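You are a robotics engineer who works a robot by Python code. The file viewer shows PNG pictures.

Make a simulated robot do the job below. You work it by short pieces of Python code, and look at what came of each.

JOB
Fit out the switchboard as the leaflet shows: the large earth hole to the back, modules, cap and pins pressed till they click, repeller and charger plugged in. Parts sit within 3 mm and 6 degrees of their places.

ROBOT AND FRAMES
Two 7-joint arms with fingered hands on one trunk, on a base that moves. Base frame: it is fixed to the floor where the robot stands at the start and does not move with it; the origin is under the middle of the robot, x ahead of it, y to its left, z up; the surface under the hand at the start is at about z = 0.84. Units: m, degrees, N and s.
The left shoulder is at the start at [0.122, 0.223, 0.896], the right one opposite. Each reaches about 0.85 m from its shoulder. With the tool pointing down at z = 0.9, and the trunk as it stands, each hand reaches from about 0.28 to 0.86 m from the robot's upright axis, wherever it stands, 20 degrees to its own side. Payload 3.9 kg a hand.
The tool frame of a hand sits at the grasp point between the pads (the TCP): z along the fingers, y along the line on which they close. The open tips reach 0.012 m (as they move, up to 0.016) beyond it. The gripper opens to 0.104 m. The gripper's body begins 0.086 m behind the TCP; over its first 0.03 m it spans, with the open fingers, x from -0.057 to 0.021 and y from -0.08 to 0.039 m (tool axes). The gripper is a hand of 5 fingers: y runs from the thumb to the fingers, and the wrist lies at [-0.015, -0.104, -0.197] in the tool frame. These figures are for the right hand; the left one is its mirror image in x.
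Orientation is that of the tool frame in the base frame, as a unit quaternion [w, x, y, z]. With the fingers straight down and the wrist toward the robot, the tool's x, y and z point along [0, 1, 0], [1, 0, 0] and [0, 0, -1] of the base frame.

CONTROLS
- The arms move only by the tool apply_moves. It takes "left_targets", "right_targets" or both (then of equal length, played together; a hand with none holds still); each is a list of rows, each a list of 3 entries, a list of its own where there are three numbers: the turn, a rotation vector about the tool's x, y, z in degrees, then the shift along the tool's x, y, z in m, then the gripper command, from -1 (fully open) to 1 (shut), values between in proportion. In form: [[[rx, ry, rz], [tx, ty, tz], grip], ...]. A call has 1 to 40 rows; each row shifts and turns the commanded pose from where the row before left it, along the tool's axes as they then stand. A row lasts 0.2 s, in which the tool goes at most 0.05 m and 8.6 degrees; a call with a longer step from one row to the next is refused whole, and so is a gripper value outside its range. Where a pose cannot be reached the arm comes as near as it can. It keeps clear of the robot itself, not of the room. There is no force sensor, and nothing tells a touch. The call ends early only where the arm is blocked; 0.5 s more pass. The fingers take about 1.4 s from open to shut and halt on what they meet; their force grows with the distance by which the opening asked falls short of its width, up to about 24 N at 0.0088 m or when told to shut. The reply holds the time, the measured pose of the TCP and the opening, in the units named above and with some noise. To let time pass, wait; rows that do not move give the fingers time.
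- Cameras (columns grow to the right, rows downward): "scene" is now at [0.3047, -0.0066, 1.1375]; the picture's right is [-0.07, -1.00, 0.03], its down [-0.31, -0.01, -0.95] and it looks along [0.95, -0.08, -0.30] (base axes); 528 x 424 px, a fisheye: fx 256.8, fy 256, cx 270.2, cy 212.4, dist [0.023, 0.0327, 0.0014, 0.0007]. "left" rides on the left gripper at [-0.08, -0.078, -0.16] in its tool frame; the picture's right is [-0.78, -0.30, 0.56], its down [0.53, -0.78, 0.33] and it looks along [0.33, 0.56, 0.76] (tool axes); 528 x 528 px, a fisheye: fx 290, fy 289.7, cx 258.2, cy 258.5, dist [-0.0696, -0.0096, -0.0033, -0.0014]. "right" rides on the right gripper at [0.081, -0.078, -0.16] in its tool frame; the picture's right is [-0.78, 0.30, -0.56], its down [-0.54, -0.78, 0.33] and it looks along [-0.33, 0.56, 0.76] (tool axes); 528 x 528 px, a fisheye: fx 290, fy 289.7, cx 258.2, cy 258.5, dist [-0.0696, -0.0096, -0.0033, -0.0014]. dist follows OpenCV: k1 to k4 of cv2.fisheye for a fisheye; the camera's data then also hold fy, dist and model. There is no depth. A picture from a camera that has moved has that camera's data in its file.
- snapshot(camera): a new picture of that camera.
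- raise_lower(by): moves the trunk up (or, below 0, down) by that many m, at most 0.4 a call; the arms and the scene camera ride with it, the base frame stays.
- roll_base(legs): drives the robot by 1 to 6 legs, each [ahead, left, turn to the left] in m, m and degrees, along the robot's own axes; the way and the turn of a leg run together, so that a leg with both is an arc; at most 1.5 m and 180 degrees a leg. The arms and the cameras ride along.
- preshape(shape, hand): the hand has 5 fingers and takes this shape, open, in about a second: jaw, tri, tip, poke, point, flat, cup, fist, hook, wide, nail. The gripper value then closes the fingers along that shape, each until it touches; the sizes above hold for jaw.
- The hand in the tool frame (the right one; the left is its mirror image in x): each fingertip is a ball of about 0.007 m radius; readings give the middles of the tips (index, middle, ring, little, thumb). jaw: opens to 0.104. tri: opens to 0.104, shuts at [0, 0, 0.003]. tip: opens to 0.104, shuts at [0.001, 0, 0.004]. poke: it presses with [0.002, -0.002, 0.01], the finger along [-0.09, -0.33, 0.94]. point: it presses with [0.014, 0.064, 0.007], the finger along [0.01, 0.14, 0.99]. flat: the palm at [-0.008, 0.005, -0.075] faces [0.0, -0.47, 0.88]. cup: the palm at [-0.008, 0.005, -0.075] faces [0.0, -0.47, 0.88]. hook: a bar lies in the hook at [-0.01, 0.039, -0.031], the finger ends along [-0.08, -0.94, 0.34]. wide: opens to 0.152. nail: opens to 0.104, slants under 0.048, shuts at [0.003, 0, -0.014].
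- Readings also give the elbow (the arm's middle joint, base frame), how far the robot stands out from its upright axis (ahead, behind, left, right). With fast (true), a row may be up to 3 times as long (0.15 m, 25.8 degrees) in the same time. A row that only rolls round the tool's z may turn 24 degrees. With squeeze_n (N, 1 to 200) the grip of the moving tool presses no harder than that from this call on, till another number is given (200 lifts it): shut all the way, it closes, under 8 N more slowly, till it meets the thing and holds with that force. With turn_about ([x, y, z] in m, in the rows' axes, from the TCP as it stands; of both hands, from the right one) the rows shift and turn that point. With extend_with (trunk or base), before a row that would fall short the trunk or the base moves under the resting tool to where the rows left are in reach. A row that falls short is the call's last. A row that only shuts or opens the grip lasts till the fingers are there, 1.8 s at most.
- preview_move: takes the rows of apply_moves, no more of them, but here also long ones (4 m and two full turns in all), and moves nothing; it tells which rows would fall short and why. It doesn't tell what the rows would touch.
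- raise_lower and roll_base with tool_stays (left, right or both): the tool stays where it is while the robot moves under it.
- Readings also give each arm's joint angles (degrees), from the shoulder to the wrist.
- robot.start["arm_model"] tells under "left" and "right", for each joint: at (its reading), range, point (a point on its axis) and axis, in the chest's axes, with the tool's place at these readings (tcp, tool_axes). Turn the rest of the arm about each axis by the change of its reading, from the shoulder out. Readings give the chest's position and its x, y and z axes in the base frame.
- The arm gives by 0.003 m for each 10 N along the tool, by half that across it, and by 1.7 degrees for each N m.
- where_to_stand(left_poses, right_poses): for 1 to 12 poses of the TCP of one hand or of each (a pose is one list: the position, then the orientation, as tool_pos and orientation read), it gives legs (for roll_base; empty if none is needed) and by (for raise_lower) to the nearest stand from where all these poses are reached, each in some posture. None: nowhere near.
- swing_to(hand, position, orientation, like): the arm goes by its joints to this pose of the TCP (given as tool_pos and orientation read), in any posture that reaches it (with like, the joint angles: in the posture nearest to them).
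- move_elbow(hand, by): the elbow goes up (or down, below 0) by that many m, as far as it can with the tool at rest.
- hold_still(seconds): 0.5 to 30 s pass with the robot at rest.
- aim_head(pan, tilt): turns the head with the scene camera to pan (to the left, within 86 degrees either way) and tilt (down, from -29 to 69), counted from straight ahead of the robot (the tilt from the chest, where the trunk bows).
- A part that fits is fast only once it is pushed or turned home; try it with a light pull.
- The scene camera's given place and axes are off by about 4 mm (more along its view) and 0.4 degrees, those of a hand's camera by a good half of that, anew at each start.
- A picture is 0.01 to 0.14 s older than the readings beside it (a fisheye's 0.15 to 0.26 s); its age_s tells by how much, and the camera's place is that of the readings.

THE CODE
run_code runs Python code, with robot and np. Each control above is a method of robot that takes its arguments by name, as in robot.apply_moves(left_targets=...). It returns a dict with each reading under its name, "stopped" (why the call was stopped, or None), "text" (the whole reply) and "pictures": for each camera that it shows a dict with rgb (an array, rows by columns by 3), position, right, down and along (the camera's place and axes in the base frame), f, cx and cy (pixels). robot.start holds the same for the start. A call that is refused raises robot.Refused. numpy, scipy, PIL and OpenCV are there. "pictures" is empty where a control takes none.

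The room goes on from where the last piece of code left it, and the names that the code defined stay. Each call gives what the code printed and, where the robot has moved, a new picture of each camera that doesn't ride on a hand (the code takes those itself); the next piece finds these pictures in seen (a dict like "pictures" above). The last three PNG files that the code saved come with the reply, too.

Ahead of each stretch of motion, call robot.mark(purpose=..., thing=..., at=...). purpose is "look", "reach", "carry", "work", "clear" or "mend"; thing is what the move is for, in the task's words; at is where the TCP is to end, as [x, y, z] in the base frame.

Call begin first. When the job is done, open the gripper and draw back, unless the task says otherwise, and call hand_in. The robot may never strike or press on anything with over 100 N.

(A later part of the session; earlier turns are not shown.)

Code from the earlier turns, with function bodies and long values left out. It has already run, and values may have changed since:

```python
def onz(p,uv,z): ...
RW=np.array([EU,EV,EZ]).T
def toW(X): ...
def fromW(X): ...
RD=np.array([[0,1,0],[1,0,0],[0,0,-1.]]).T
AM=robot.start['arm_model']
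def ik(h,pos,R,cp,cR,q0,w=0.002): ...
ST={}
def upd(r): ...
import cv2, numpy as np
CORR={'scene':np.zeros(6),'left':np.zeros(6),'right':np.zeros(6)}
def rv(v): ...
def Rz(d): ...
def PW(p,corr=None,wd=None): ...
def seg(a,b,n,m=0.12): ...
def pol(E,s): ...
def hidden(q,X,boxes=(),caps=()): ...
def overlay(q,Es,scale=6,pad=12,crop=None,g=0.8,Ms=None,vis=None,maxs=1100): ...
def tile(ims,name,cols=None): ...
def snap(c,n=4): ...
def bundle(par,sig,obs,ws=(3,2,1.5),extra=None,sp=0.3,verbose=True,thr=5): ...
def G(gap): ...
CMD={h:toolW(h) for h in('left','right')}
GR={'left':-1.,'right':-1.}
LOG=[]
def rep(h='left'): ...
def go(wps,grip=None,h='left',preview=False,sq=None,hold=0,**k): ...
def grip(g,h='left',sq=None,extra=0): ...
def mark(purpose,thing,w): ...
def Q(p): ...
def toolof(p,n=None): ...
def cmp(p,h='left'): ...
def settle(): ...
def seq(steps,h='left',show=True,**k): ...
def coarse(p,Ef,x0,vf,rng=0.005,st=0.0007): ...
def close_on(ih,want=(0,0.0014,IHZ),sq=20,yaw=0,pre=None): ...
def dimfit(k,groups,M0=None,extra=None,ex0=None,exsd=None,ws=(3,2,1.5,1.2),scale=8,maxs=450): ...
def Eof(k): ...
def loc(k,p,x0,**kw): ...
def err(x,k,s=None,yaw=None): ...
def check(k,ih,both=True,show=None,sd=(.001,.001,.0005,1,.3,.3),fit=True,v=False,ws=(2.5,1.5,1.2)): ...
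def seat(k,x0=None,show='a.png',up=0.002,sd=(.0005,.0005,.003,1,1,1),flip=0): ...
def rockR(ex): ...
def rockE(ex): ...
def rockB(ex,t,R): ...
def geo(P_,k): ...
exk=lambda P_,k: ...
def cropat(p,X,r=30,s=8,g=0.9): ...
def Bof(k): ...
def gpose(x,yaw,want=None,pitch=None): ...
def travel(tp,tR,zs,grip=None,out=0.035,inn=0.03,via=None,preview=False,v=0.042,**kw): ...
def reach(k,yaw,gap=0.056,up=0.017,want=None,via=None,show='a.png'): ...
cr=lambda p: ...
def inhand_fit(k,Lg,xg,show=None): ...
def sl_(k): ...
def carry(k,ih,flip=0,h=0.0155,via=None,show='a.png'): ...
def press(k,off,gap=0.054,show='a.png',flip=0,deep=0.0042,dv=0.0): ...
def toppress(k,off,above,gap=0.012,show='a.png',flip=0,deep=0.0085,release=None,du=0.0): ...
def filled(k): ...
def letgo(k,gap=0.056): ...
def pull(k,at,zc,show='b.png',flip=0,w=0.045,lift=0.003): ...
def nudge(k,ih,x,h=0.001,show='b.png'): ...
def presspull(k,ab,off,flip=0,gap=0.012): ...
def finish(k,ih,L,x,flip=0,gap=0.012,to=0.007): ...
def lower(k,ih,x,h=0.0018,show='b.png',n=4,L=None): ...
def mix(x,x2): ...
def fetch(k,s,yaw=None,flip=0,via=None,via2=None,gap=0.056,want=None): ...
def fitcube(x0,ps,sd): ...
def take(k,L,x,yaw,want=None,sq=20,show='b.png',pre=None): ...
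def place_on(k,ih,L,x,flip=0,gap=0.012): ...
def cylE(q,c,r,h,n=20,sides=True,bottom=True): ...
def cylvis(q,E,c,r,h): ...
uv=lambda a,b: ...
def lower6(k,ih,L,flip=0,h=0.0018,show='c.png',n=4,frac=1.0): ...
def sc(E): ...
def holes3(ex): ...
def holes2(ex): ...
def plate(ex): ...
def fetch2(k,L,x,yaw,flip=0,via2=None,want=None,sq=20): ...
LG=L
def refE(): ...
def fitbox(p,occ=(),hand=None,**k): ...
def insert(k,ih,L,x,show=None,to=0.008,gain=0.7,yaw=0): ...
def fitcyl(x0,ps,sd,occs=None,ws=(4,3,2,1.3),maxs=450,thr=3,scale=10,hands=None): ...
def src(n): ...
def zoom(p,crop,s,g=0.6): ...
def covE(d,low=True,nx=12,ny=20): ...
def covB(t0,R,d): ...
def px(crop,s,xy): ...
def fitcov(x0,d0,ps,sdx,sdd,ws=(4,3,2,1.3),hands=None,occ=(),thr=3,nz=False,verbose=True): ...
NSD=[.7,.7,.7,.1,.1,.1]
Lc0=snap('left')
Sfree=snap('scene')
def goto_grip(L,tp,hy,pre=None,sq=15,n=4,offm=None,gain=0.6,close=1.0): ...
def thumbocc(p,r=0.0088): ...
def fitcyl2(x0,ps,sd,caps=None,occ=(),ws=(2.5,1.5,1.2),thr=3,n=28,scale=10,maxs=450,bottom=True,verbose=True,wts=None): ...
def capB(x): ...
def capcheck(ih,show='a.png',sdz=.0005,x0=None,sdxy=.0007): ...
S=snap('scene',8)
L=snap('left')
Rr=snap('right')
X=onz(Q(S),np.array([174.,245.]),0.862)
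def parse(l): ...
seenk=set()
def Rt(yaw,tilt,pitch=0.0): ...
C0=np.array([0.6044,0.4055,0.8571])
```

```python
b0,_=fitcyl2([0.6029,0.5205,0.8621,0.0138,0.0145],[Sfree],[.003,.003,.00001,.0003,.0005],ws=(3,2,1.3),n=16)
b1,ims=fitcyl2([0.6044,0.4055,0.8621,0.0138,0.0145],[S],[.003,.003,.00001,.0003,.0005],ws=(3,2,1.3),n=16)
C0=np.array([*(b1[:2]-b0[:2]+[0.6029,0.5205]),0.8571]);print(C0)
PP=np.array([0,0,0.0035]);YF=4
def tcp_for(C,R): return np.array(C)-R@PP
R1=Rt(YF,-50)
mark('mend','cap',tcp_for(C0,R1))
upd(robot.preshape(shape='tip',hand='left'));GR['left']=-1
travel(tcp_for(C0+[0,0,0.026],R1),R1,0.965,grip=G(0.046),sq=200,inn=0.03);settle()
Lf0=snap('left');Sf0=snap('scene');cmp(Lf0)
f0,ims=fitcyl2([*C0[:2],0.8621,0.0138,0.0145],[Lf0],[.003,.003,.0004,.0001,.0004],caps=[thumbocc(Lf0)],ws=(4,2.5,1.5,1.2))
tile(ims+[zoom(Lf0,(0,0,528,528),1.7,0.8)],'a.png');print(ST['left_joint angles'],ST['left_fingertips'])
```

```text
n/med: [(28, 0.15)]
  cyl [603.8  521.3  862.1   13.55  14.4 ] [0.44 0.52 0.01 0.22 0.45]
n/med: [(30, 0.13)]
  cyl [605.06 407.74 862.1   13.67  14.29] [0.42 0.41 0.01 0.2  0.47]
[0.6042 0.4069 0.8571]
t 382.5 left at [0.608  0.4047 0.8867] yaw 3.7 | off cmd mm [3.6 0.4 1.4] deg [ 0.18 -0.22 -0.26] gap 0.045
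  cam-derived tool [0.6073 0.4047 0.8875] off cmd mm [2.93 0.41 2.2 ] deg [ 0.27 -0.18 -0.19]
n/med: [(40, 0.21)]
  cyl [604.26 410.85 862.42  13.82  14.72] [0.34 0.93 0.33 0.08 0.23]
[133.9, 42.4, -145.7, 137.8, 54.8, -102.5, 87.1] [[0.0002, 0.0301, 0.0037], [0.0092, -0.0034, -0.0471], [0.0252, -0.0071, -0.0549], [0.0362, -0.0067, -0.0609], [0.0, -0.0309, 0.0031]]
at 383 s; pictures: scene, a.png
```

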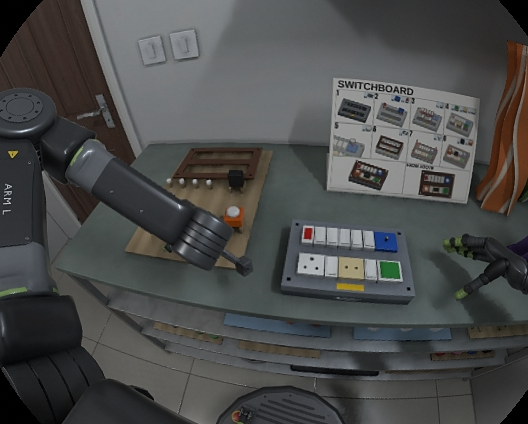

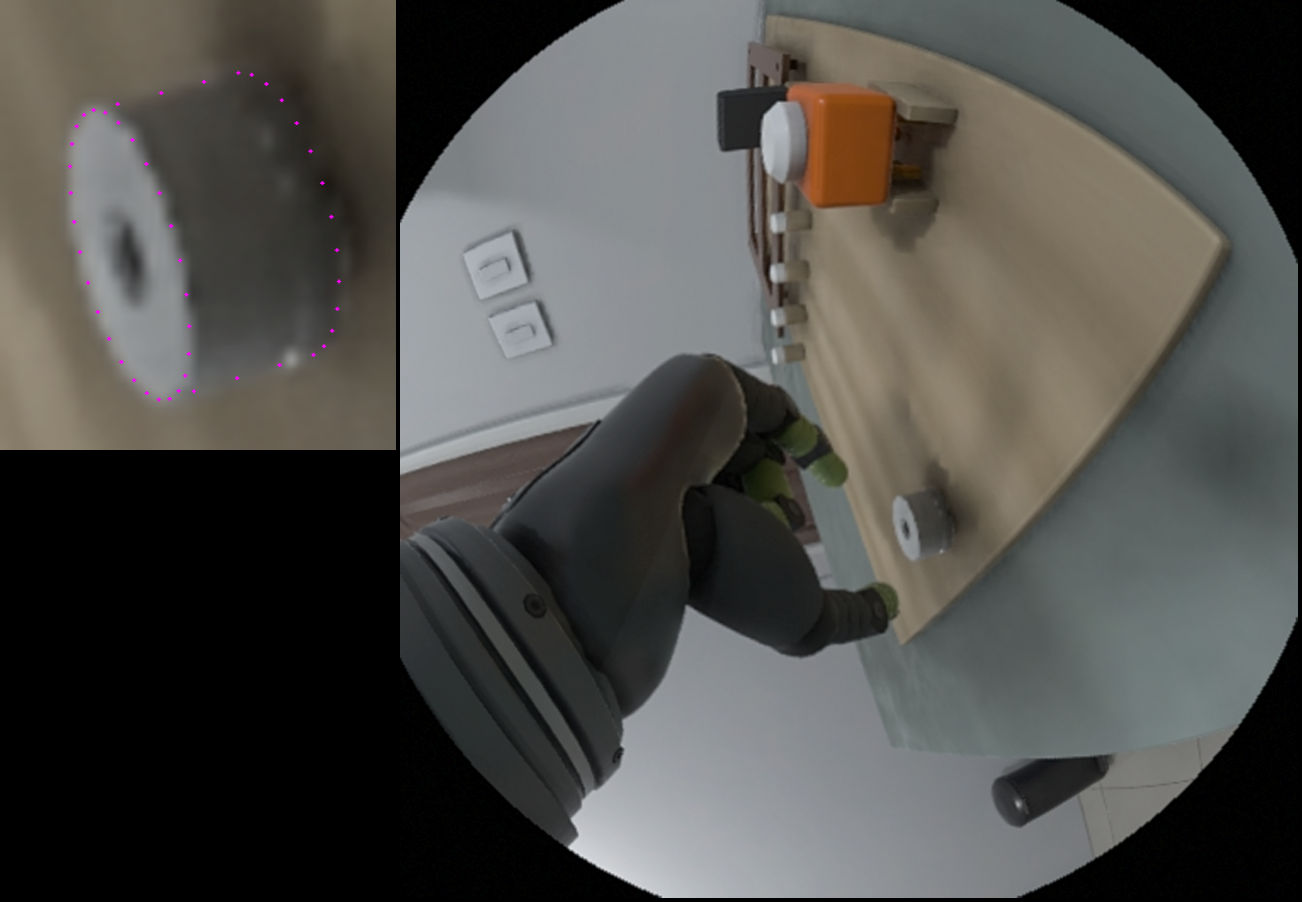

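```python
def capE(q,c,ax,r,h,ch,n=32):
    """c: centre of the cap's body, ax: unit vector toward the plain (chamfered) face. Returns the outline points and the visible face edges"""
    ax=np.array(ax,float);ax/=np.linalg.norm(ax);d=q['position']-c;e1=d-ax*(d@ax);L_=np.linalg.norm(e1);e1/=L_;e2=np.cross(ax,e1)
    a=(np.arange(n)+0.5)/n*2*np.pi;rad=np.cos(a)[:,None]*e1+np.sin(a)[:,None]*e2;tg=-np.sin(a)[:,None]*e1+np.cos(a)[:,None]*e2
    Es=[];V=[]
    view=lambda X:(q['position']-X)/np.linalg.norm(q['position']-X,axis=1)[:,None]
    # hole face: sharp edge
    X=c-ax*h/2+r*rad;v=view(X);Es.append(np.c_[X,tg]);V.append(((v@-ax)>0.02)|((v*rad).sum(1)>0.02))
    # plain face: rounded edge, outline only
    X=c+ax*(h/2-ch)+(r-ch)*rad;v=view(X);nn=np.cross(tg,v);nn/=np.linalg.norm(nn,axis=1)[:,None]
    sg=np.sign((nn*(rad+ax)).sum(1));nn*=sg[:,None];ok=((nn@ax)>=-0.02)&((nn*rad).sum(1)>=-0.02)
    Es.append(np.c_[X+ch*nn,tg]);V.append(ok)
    b=np.arccos(min(1,r/L_))
    for s in(-1,1):
        rr=np.cos(b)*e1+s*np.sin(b)*e2;t=np.linspace(-0.35,0.28,5)
        Es.append(np.c_[c+r*rr+t[:,None]*h*ax,np.tile(ax,(5,1))]);V.append(np.full(5,abs(view(c[None])[0]@ax)<0.97))
    return pol(np.vstack(Es),0),np.concatenate(V)
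MAT0=[0.5694,0.5401,0.5782,0.2429,0.847]
def matE(m,far=0.2):
    A=np.array([m[0],m[1],m[4]]);B=np.array([m[2],m[3],m[4]]);t=(A-B)/np.linalg.norm(A-B);nrm=np.array([t[1],-t[0],0])
    return pol(np.vstack([seg(A,B,24,0.04),seg(A,A+nrm*far,14,0.04),seg(B,B+nrm*far,14,0.04)]),0)
pics=[Lc0,LG,Lf0,Sfree,S];up=[1,1,-1,1,-1]
par={'a':[0.6029,0.5205],'b':[0.6043,0.409],'z':[0.8546],'d':[0.0139,0.015,0.0012]};sig={'a':[.002,.002],'b':[.003,.003],'z':[.0004],'d':[.0004,.0005,.0005]}
obs=[]
for i,p in enumerate(pics[:3]):
    par['n%d'%i]=[0]*6;sig['n%d'%i]=NSD
    qf=lambda P_,p=p,i=i:PW(p,CORR[p['cam']]+P_['n%d'%i]);q0=Q(p)
    ef=lambda P_,q0=q0,i=i:capE(q0,np.r_[P_['a' if up[i]>0 else 'b'],P_['z']],[0,0,up[i]],*P_['d'])
    obs.append((qf,(lambda P_,ef=ef:ef(P_)[0]),(lambda P_,q,E,ef=ef,p=p:ef(P_)[1]&~hidden(q,E[:,:3],[],thumbocc(p))),0.4))
P_,SD,Ms,rs=bundle(par,sig,obs,ws=(3,2,1.5,1.2),thr=3)
for k in 'abzd': print(k,(P_[k]*1e3).round(2),(SD[k]*1e3).round(2))
print([P_['n%d'%i].round(2) for i in range(3)])
tile([overlay(o[0](P_),o[1](P_),vis=[o[2](P_,o[0](P_),o[1](P_))],scale=12,maxs=560,pad=6) for o in obs],'a.png')
# shift between the two scene pictures at static things near the cap
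def shift(a,b,box):
    x0,y0,x1,y1=box;g=lambda p:cv2.cvtColor(p['rgb'],cv2.COLOR_RGB2GRAY).astype(np.float32)
    W=np.eye(2,3,dtype=np.float32);W[0,2]=x0;W[1,2]=y0
    cc,W=cv2.findTransformECC(g(a)[y0:y1,x0:x1],g(b),W,cv2.MOTION_TRANSLATION,(3,200,1e-6),None,3);return np.array([W[0,2]-x0,W[1,2]-y0]),cc
for box in [(215,198,255,240),(215,250,255,280),(186,172,220,195)]:
    s_,cc=shift(Sfree,S,box);c=np.array([(box[0]+box[2])/2,(box[1]+box[3])/2]);print(s_,cc,(onz(Q(S),c+s_,0.86)-onz(Q(Sfree),c,0.86))*1e3)
```

```text
n/med: [(42, 0.15), (35, 0.13), (46, 0.17)]
a [603.33 521.36] [0.57 0.57]
b [603.8  410.06] [0.9  1.47]
z [854.64] [0.37]
d [13.92 15.03  1.3 ] [0.09 0.32 0.44]
[array([-0.28,  0.11, -0.12, -0.01, -0.02,  0.  ]), array([-0.13, -0.3 ,  0.12,  0.02, -0.01, -0.01]), array([ 0.38, -0.13,  0.06,  0.01,  0.03, -0.01])]
[-0.9011  1.2209] 0.9507985024277328 [ 0.1188  0.3449 -0.    ]
[-1.2583  0.9147] 0.9496934808708433 [0.3861 0.8582 0.    ]
[-0.6261  1.3624] 0.9882222694962012 [-0.1884  0.3069  0.    ]
at 383 s; pictures: a.png
```

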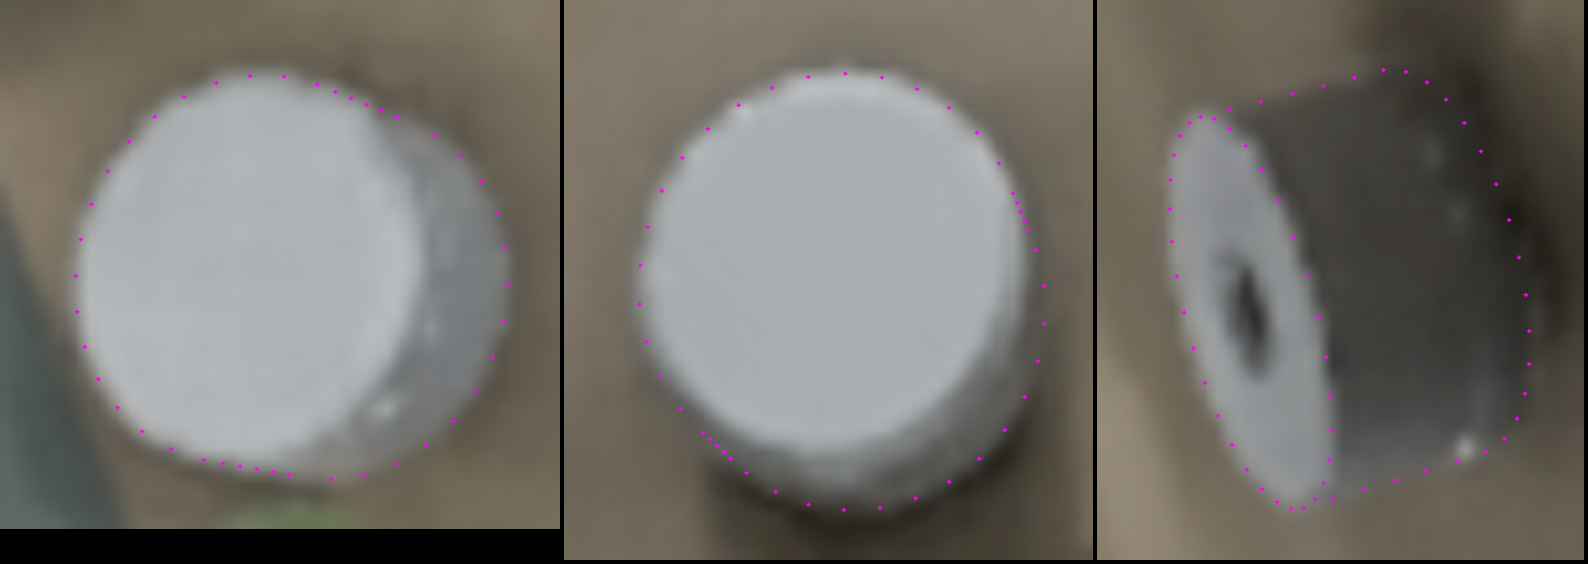

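```python
par['ns']=[0]*6;sig['ns']=[1,1,1,.1,.1,.1];par['n4']=[0]*6;sig['n4']=[.3,.3,.3,.02,.02,.02]
obs2=list(obs)
for i in (3,4):
    p=pics[i];qf=lambda P_,p=p,i=i:PW(p,CORR['scene']+P_['ns']+(P_['n4'] if i==4 else 0));q0=Q(p)
    ef=lambda P_,q0=q0,i=i:capE(q0,np.r_[P_['a' if up[i]>0 else 'b'],P_['z']],[0,0,up[i]],*P_['d'],n=20)
    obs2.append((qf,(lambda P_,ef=ef:ef(P_)[0]),(lambda P_,q,E,ef=ef,p=p:ef(P_)[1]),0.4))
P_,SD,Ms,rs=bundle(par,sig,obs2,ws=(3,2,1.5,1.2),thr=3)
for k in 'abzd': print(k,(P_[k]*1e3).round(2),(SD[k]*1e3).round(2))
print([P_[k].round(2) for k in P_ if k[0]=='n'])
tile([overlay(o[0](P_),o[1](P_),vis=[o[2](P_,o[0](P_),o[1](P_))],scale=20,maxs=560,pad=6) for o in obs2[2:]],'a.png')
Lf0['n']=P_['n2'];cmp(Lf0);CB=P_['b'].copy();CAPD=P_['d'].copy()
```

```text
n/med: [(42, 0.16), (36, 0.14), (46, 0.16), (26, 0.17), (40, 0.16)]
a [603.23 521.5 ] [0.51 0.54]
b [603.71 408.36] [0.68 0.87]
z [854.79] [0.35]
d [13.87 14.95  1.3 ] [0.09 0.32 0.44]
[array([-0.38,  0.23, -0.03, -0.02, -0.03,  0.01]), array([-0.04, -0.26,  0.13,  0.02, -0.01, -0.01]), array([ 0.6 , -0.58,  0.04,  0.04,  0.05, -0.02]), array([-0.33,  0.35, -0.18, -0.04, -0.03, -0.01]), array([-0.08,  0.02, -0.04, -0.  , -0.  ,  0.  ])]
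  cam-derived tool [0.6077 0.4043 0.8867] off cmd mm [ 3.32 -0.    1.31] deg [ 0.21 -0.17 -0.22]
at 383 s; pictures: a.png
```

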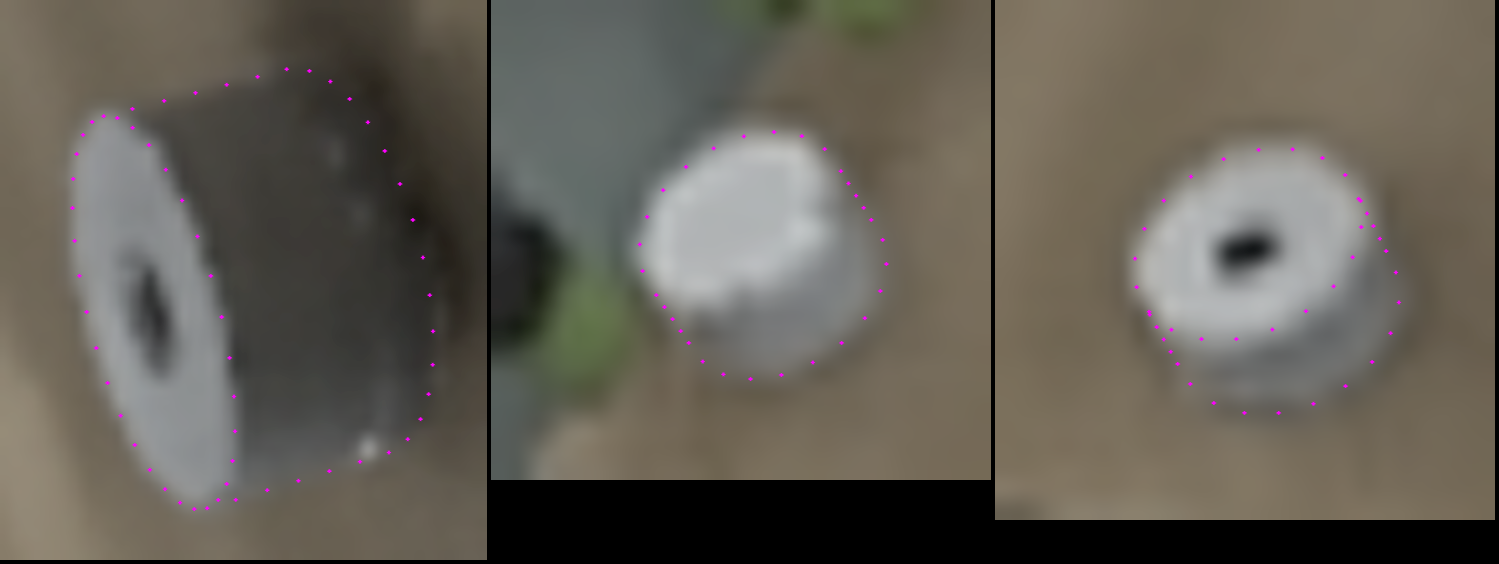

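```python
C0=np.array([CB[0],CB[1],0.8573]);tp=tcp_for(C0,R1)
a,Ra=toolof(Lf0);p,R=CMD['left'];off=a-p;exp=off*0.45+np.array([0.0003,0,0.0002])
seq([(tp-exp,G(0.040),5,R1)],show=False);settle();rep()
Lf1=snap('left');cmp(Lf1)
def fitcap(x0,ps,sd,caps=None,ws=(3,2,1.3),verbose=True,occ=(),R0=np.eye(3),n=32):
    """x: body centre, and a turn (deg, about u and v) of the axis R0@z"""
    axf=lambda x:rv(np.radians([x[3],x[4],x[5]]))@R0[:,2];obs=[]
    for i,p in enumerate(ps):
        q=Q(p);c=caps[i] if caps else thumbocc(p)
        ef=lambda P_,q=q:capE(q,P_['x'][:3],axf(P_['x']),*CAPD,n=n)
        obs.append(((lambda P_,q=q:q),(lambda P_,ef=ef:ef(P_)[0]),(lambda P_,q,E,ef=ef,c=c:ef(P_)[1]&~hidden(q,E[:,:3],list(occ),c)),0.5))
    P_,SD,Ms,rs=bundle({'x':list(x0)},{'x':list(sd)},obs,ws=ws,thr=3,verbose=verbose)
    x=P_['x']
    if verbose: print('  cap',(x[:3]*1e3).round(2),'sd',(SD['x'][:3]*1e3).round(2),'axis',axf(x).round(3),SD['x'][3:].round(1))
    return x[:3],axf(x),[overlay(o[0](P_),o[1](P_),vis=[o[2](P_,o[0](P_),o[1](P_))],scale=10,maxs=560,pad=12) for o in obs]
DOWN=np.diag([1,-1,-1.])
c,ax,ims=fitcap([*CB,0.8548,0,0,0],[Lf1],[.001,.001,.0007,.01,.01,.01],R0=DOWN)
a,Ra=toolof(Lf1);print('cap centre minus pinch point mm',((c-(a+Ra@PP))*1e3).round(2),'pinch height',((a+Ra@PP)[2]-0.8473)*1e3)
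tile(ims+[zoom(Lf1,(200,230,340,380),5,0.8)],'a.png')
```

```text
t 385.0 left at [0.6049 0.406  0.859 ] yaw 3.7 | off cmd mm [2.8 0.3 0.2] deg [ 0.18 -0.22 -0.26] gap 0.0401
  cam-derived tool [0.6044 0.4068 0.8602] off cmd mm [2.34 1.07 1.45] deg [ 0.29 -0.1  -0.22]
n/med: [(47, 0.21)]
  cap [603.1  409.08 856.12] sd [0.32 0.73 0.19] axis [ 0.  0. -1.] [0. 0. 0.]
cap centre minus pinch point mm [-1.17 -0.37 -1.85] pinch height 10.668065242141811
at 385 s; pictures: scene, a.png
```

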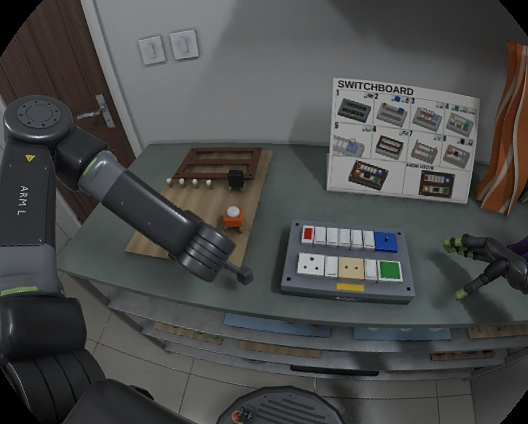

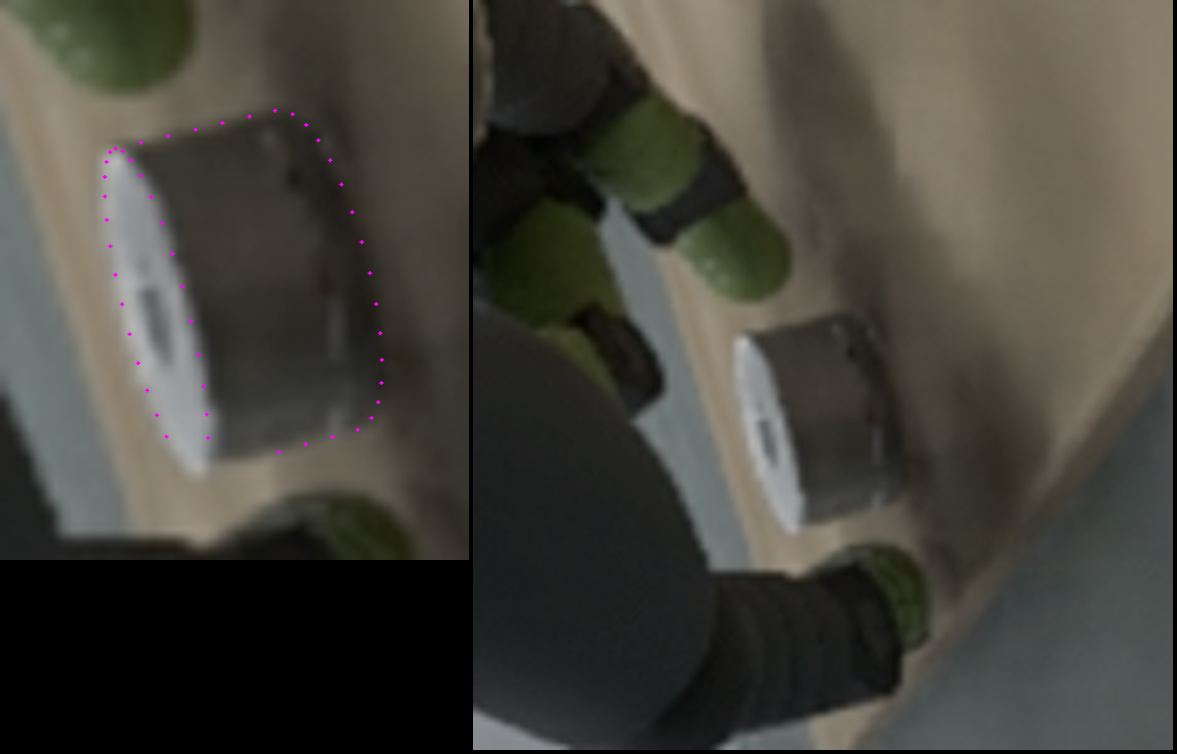

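```python
ih0=Ra.T@(c-a);print('before',ih0*1e3)
grip(1.0,sq=5)
p,R=CMD['left'];seq([(p+[0,0,0.014],None,2)],show=False);settle();rep()
def incap(ih,axh,show='a.png',sd=(.0015,.0015,.0015,8,8,8),ws=(4,3,2,1.3)):
    L=snap('left');a,Ra=toolof(L);ax=Ra@axh
    R0=np.c_[np.zeros(3),np.zeros(3),ax]
    c,ax,ims=fitcap([*(a+Ra@ih),0,0,0],[L],list(sd),R0=R0,ws=ws)
    ih=Ra.T@(c-a);axh=Ra.T@ax;print('  in hand',(ih*1e3).round(2),'axis',axh.round(3),ST['left_fingertips'][0],ST['left_fingertips'][4])
    tile(ims+[zoom(L,(200,230,340,380),5,0.8)],show);return L,c,ax,ih,axh
Lf2,c,ax,ih1,axh1=incap(ih0,Ra.T@np.array([0,0,-1.]))
```

```text
before [-1.6067 -1.1979  4.4596]
t 386.6 left at [0.6049 0.406  0.8592] yaw 3.7 | off cmd mm [2.8 0.3 0.4] deg [ 0.18 -0.22 -0.26] gap 0.0222
t 388.0 left at [0.6031 0.4068 0.8731] yaw 3.7 | off cmd mm [1.  1.1 0.3] deg [ 0.18 -0.22 -0.26] gap 0.0228
n/med: [(40, 0.28)]
  cap [603.58 408.54 869.3 ] sd [0.49 1.08 0.31] axis [ 0.038  0.009 -0.999] [0.7 0.9 8. ]
  in hand [-2.62  0.49  3.62] axis [-0.764  0.035  0.644] [0.0007, 0.018, 0.0041] [-0.0001, -0.0192, 0.0033]
at 388 s; pictures: scene, a.png
```

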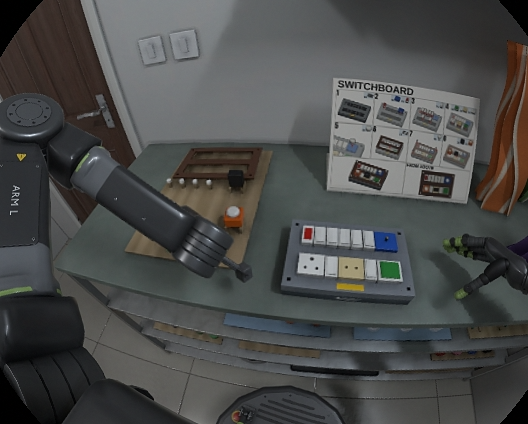

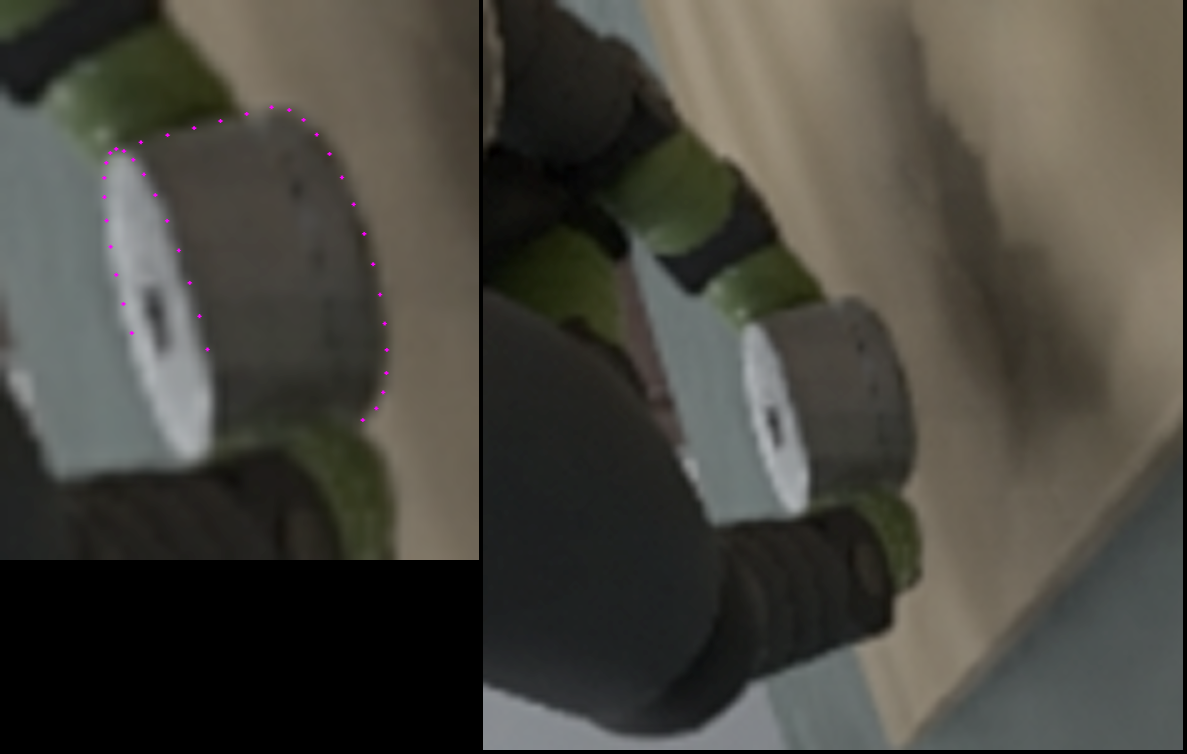

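```python
def at_c(C,R,ih): return np.array(C)-R@ih
cc0=np.array([0.606,0.408,0.869])
wps=[(at_c(cc0+[0.002*k/4,0,dz],Rt(YF,th),ih1),Rt(YF,th)) for k,(th,dz) in enumerate([(-30,0.003),(-10,0.004),(10,0.004),(30,0.003),(48,0.0)])]
t=go(wps,preview=True,rnd=0.0);print(t[:300]);assert t.startswith('every row')
mark('mend','cap',wps[-1][0])
go(wps,rnd=0.0);settle()
Lf3,c,ax,ih2,axh2=incap(ih1,axh1)
S3=snap('scene');tile([zoom(S3,(100,190,230,280),8,0.8)],'b.png');print(ST['left_joint angles'])
```

```text
every row is in reach
left fingertips at the last pose, as now bent (base frame): [[0.713, 0.229, 0.867], [0.703, 0.283, 0.901], [0.704, 0.299, 0.894], [0.706, 0.311, 0.888], [0.677, 0.237, 0.867]]
t 392.1 left at [0.6084 0.4123 0.8692] yaw 3.9 | off cmd mm [ 1.2 -0.1 -0.3] deg [ 0.25 -0.13 -0.06] gap 0.0227
n/med: [(37, 0.36)]
  cap [608.46 406.9  869.99] sd [0.64 0.45 1.05] axis [ 0.148 -0.979  0.142] [1.3 7.9 1.5]
  in hand [-3.73 -0.08  3.38] axis [-0.767  0.08   0.637] [0.0007, 0.018, 0.0041] [-0.0023, -0.0193, 0.0031]
[133.3, 119.4, -129.3, 120.5, 103.3, -41.7, 23.4]
at 393 s; pictures: scene, a.png, b.png
```

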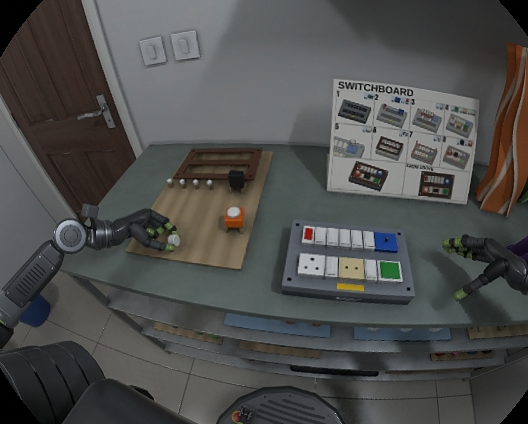

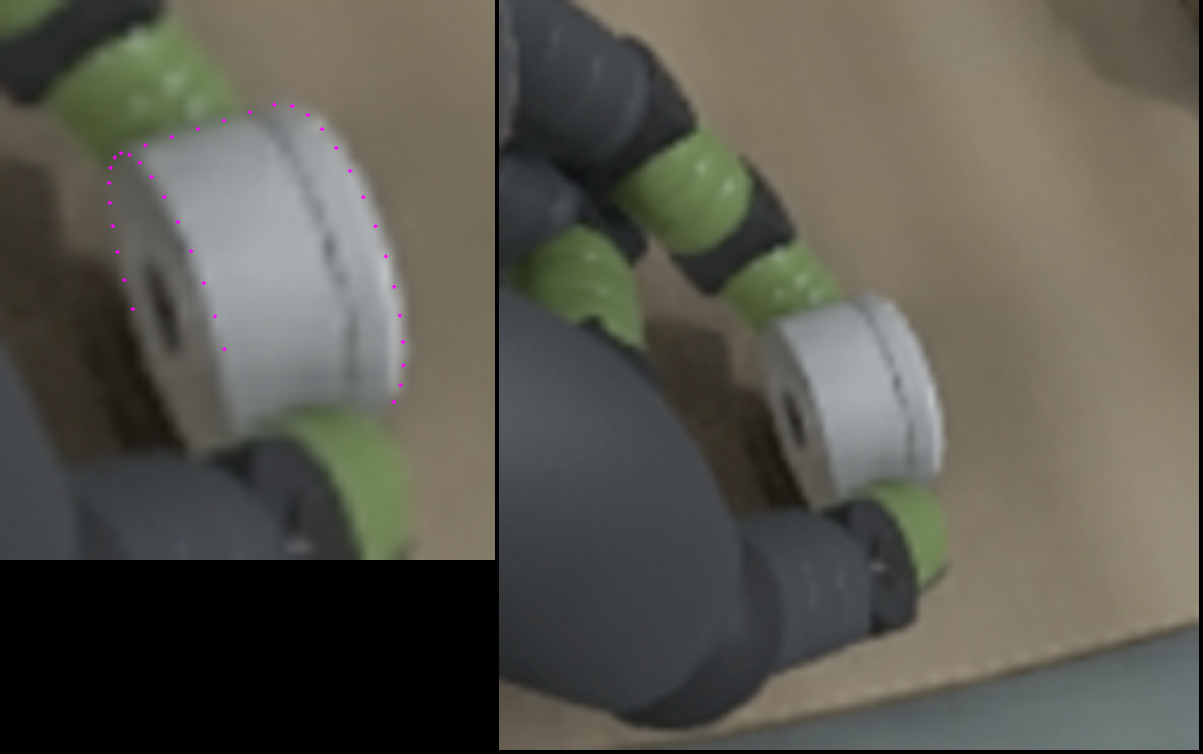

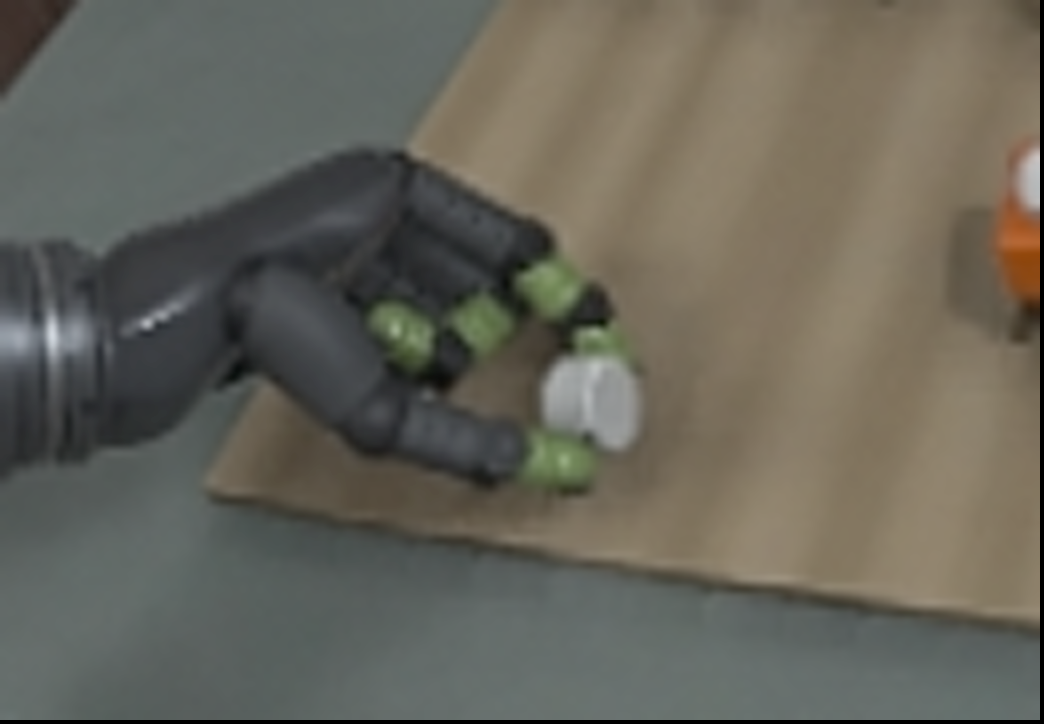

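```python
dn=np.array([0,0,-1.]);dn=dn-ax*(dn@ax);dn/=np.linalg.norm(dn)
E_=c-0.0075*ax+0.0139*dn;hgt=E_[2]-0.8473;print('rim above mat mm',hgt*1e3)
side=-ax.copy();side[2]=0;side/=np.linalg.norm(side)
p,R=CMD['left'];p1=p-[0,0,hgt+0.0012]
mark('mend','cap',p1+side*0.011)
seq([(p1,None,3)],show=False)
seq([(p1+side*0.005+[0,0,-0.0005],None,2),(p1+side*0.0115+[0,0,-0.0022],None,3)],show=False,squeeze_n=2);settle();rep()
Lf4=snap('left');S4=snap('scene');cmp(Lf4)
tile([zoom(Lf4,(200,230,340,380),5,0.8),zoom(S4,(130,205,210,275),10,0.8)],'a.png')
```

```text
rim above mat mm 7.870372923077018
t 395.5 left at [0.6063 0.4255 0.859 ] yaw 3.9 | off cmd mm [0.9 1.7 0.8] deg [ 0.25 -0.13 -0.06] gap 0.022
  cam-derived tool [0.6063 0.4243 0.8599] off cmd mm [0.81 0.5  1.65] deg [ 0.13 -0.26 -0.09]
at 395 s; pictures: scene, a.png
```

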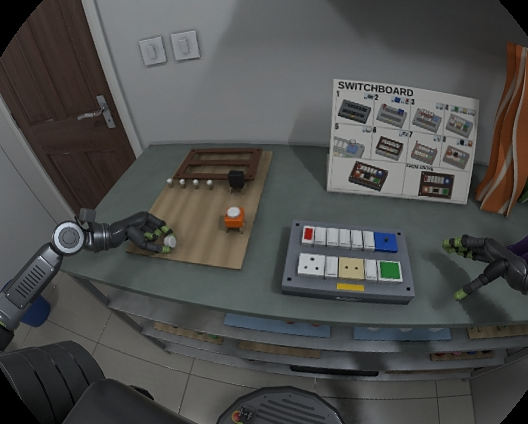

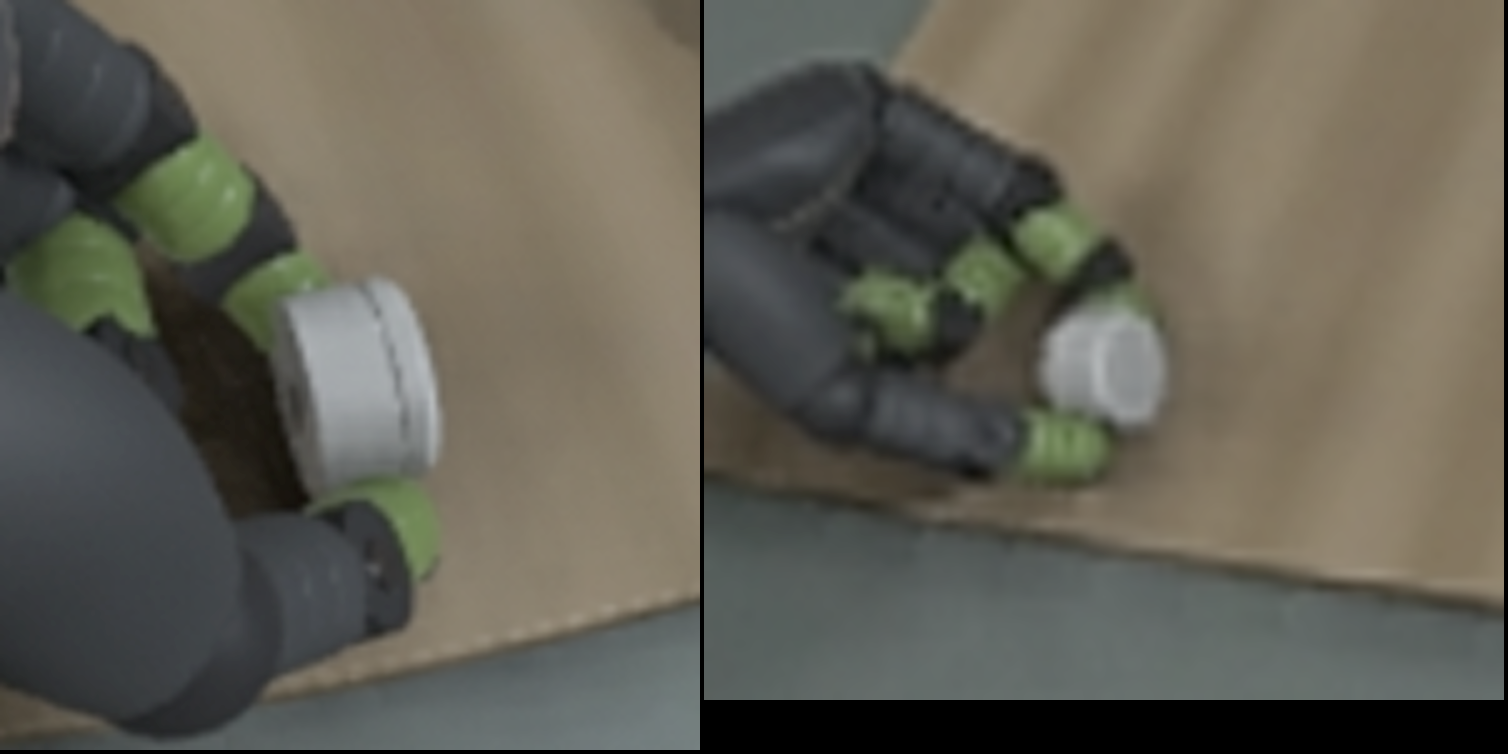

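```python
a,Ra=toolof(Lf4);R0=np.c_[np.zeros(3),np.zeros(3),Ra@axh2]
c,ax,ims=fitcap([*(a+Ra@ih2),-8,0,0],[Lf4],[.002,.002,.001,10,10,10],R0=R0,ws=(5,3,2,1.3),caps=[thumbocc(Lf4,0.0075)])
print(Ra.T@(c-a)*1e3,Ra.T@ax,ST['left_fingertips'],ST['left_finger_gap'])
dn=np.array([0,0,-1.]);dn=dn-ax*(dn@ax);dn/=np.linalg.norm(dn);print('rim',(c-0.0075*ax+0.0139*dn))
tile(ims+[overlay(Q(S4),capE(Q(S4),c,ax,*CAPD)[0],scale=16,maxs=560,pad=10)],'a.png')
```

```text
n/med: [(28, 0.47)]
  cap [608.06 419.87 860.72] sd [0.5  0.37 0.85] axis [ 0.183 -0.95   0.252] [1.9 9.7 2.2]
[-3.6532  1.4746  2.7683] [-0.8307  0.1187  0.5439] [[-0.0007, 0.0163, 0.0041], [0.0091, -0.004, -0.0519], [0.0248, -0.0058, -0.0597], [0.0375, -0.0062, -0.0661], [-0.0006, -0.0179, 0.0035]] 0.022
rim [0.6073 0.4236 0.8454]
at 395 s; pictures: a.png
```

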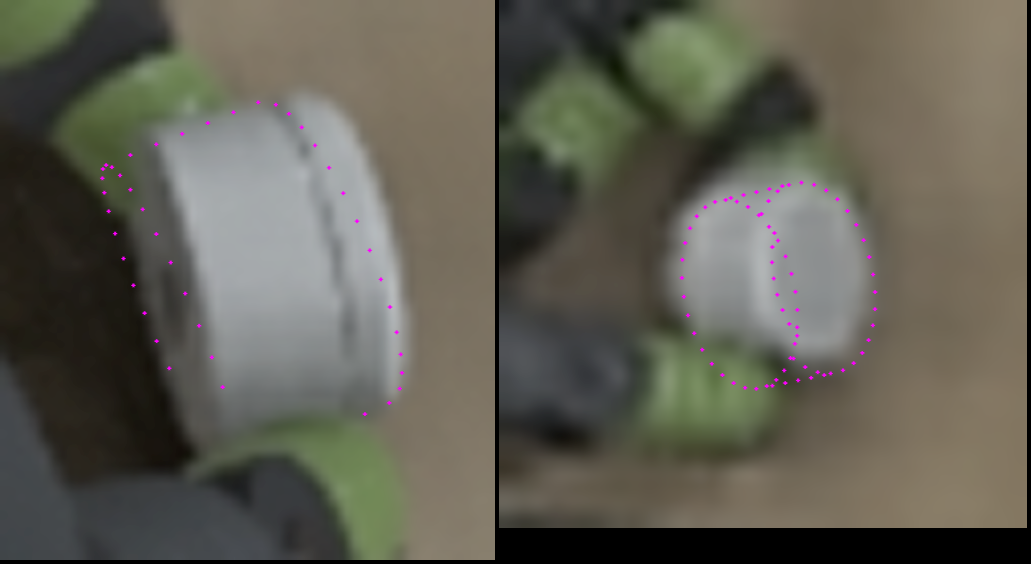

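```python
grip(G(0.044),sq=200);settle()
Lf5=snap('left');S5_=snap('scene');cmp(Lf5)
tile([zoom(Lf5,(200,230,340,380),5,0.8),zoom(S5_,(130,205,210,275),10,0.8)],'a.png')
```

```text
t 397.8 left at [0.6066 0.4257 0.8587] yaw 3.9 | off cmd mm [1.1 1.9 0.5] deg [ 0.25 -0.13 -0.06] gap 0.0423
  cam-derived tool [0.6065 0.4245 0.8598] off cmd mm [0.99 0.73 1.57] deg [ 0.16 -0.29 -0.07]
at 398 s; pictures: scene, a.png
```

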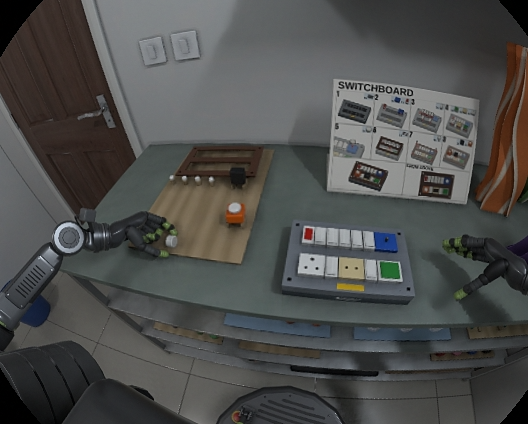

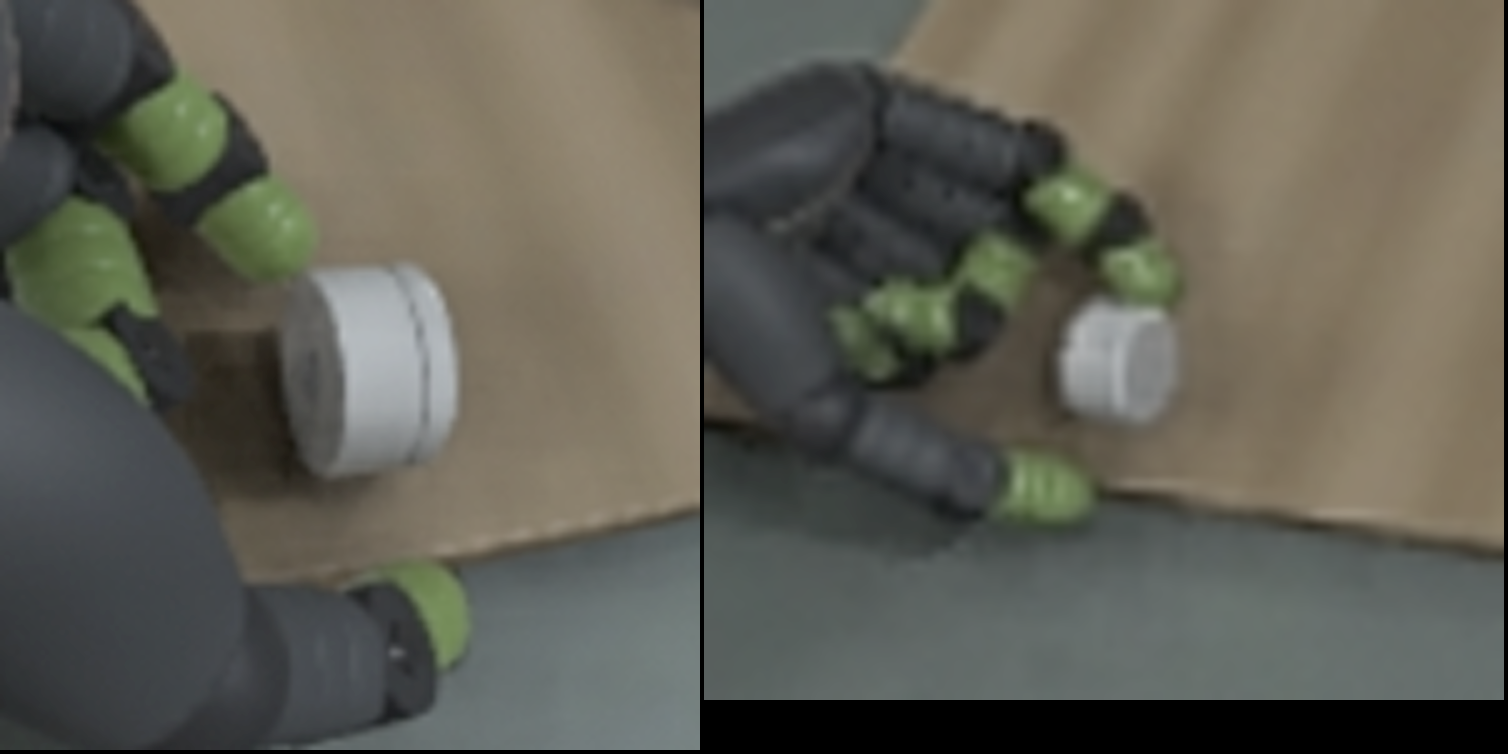

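```python
def feat(p,names=None):
    return zoom(p,(110,135,290,285),5,0.8)
tile([feat(S3),feat(S4)],'a.png');tile([feat(S5_),zoom(Lf5,(0,0,528,528),1.6,0.8)],'b.png')
for nm,B in (('S3',S3),('S4',S4),('S5',S5_)):
    for box,z in [((222,203,247,233),0.885),((226,167,247,192),0.885),((186,176,216,190),0.868),((232,255,250,272),0.847)]:
        x0,y0,x1,y1=box;g=lambda p:cv2.cvtColor(p['rgb'],cv2.COLOR_RGB2GRAY).astype(np.float32)
        r_=cv2.matchTemplate(g(B)[y0-12:y1+12,x0-6:x1+6],g(S3)[y0:y1,x0:x1],cv2.TM_CCOEFF_NORMED);j,i=np.unravel_index(r_.argmax(),r_.shape)
        W=np.eye(2,3,dtype=np.float32);W[0,2]=x0-6+i;W[1,2]=y0-12+j
        cc,W=cv2.findTransformECC(g(S3)[y0:y1,x0:x1],g(B),W,cv2.MOTION_TRANSLATION,(3,200,1e-6),None,3);s_=np.array([W[0,2]-x0,W[1,2]-y0])
        c_=np.array([(x0+x1)/2,(y0+y1)/2]);X0=onz(Q(S3),c_,z);print(nm,X0.round(3),((onz(Q(B),c_+s_,z)-X0)*1e3).round(1)[:2],round(cc,2))
```

```text
S3 [0.682 0.279 0.885] [ 0.1 -0. ] 1.0
S3 [0.818 0.313 0.885] [-0.2 -0. ] 1.0
S3 [0.815 0.419 0.868] [0.1 0. ] 1.0
S3 [0.59  0.246 0.847] [0.1 0. ] 1.0
S4 [0.682 0.279 0.885] [-0.   0.2] 1.0
S4 [0.818 0.313 0.885] [-0.3  0. ] 0.99
S4 [0.815 0.419 0.868] [ 0.  -0.1] 1.0
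S4 [0.59  0.246 0.847] [-0.1 -0. ] 1.0
S5 [0.682 0.279 0.885] [13.6  1.4] 0.99
S5 [0.818 0.313 0.885] [14.   1.1] 0.95
S5 [0.815 0.419 0.868] [13.8 -0.5] 0.96
S5 [0.59  0.246 0.847] [13.8  2.5] 0.98
at 398 s; pictures: a.png, b.png
```

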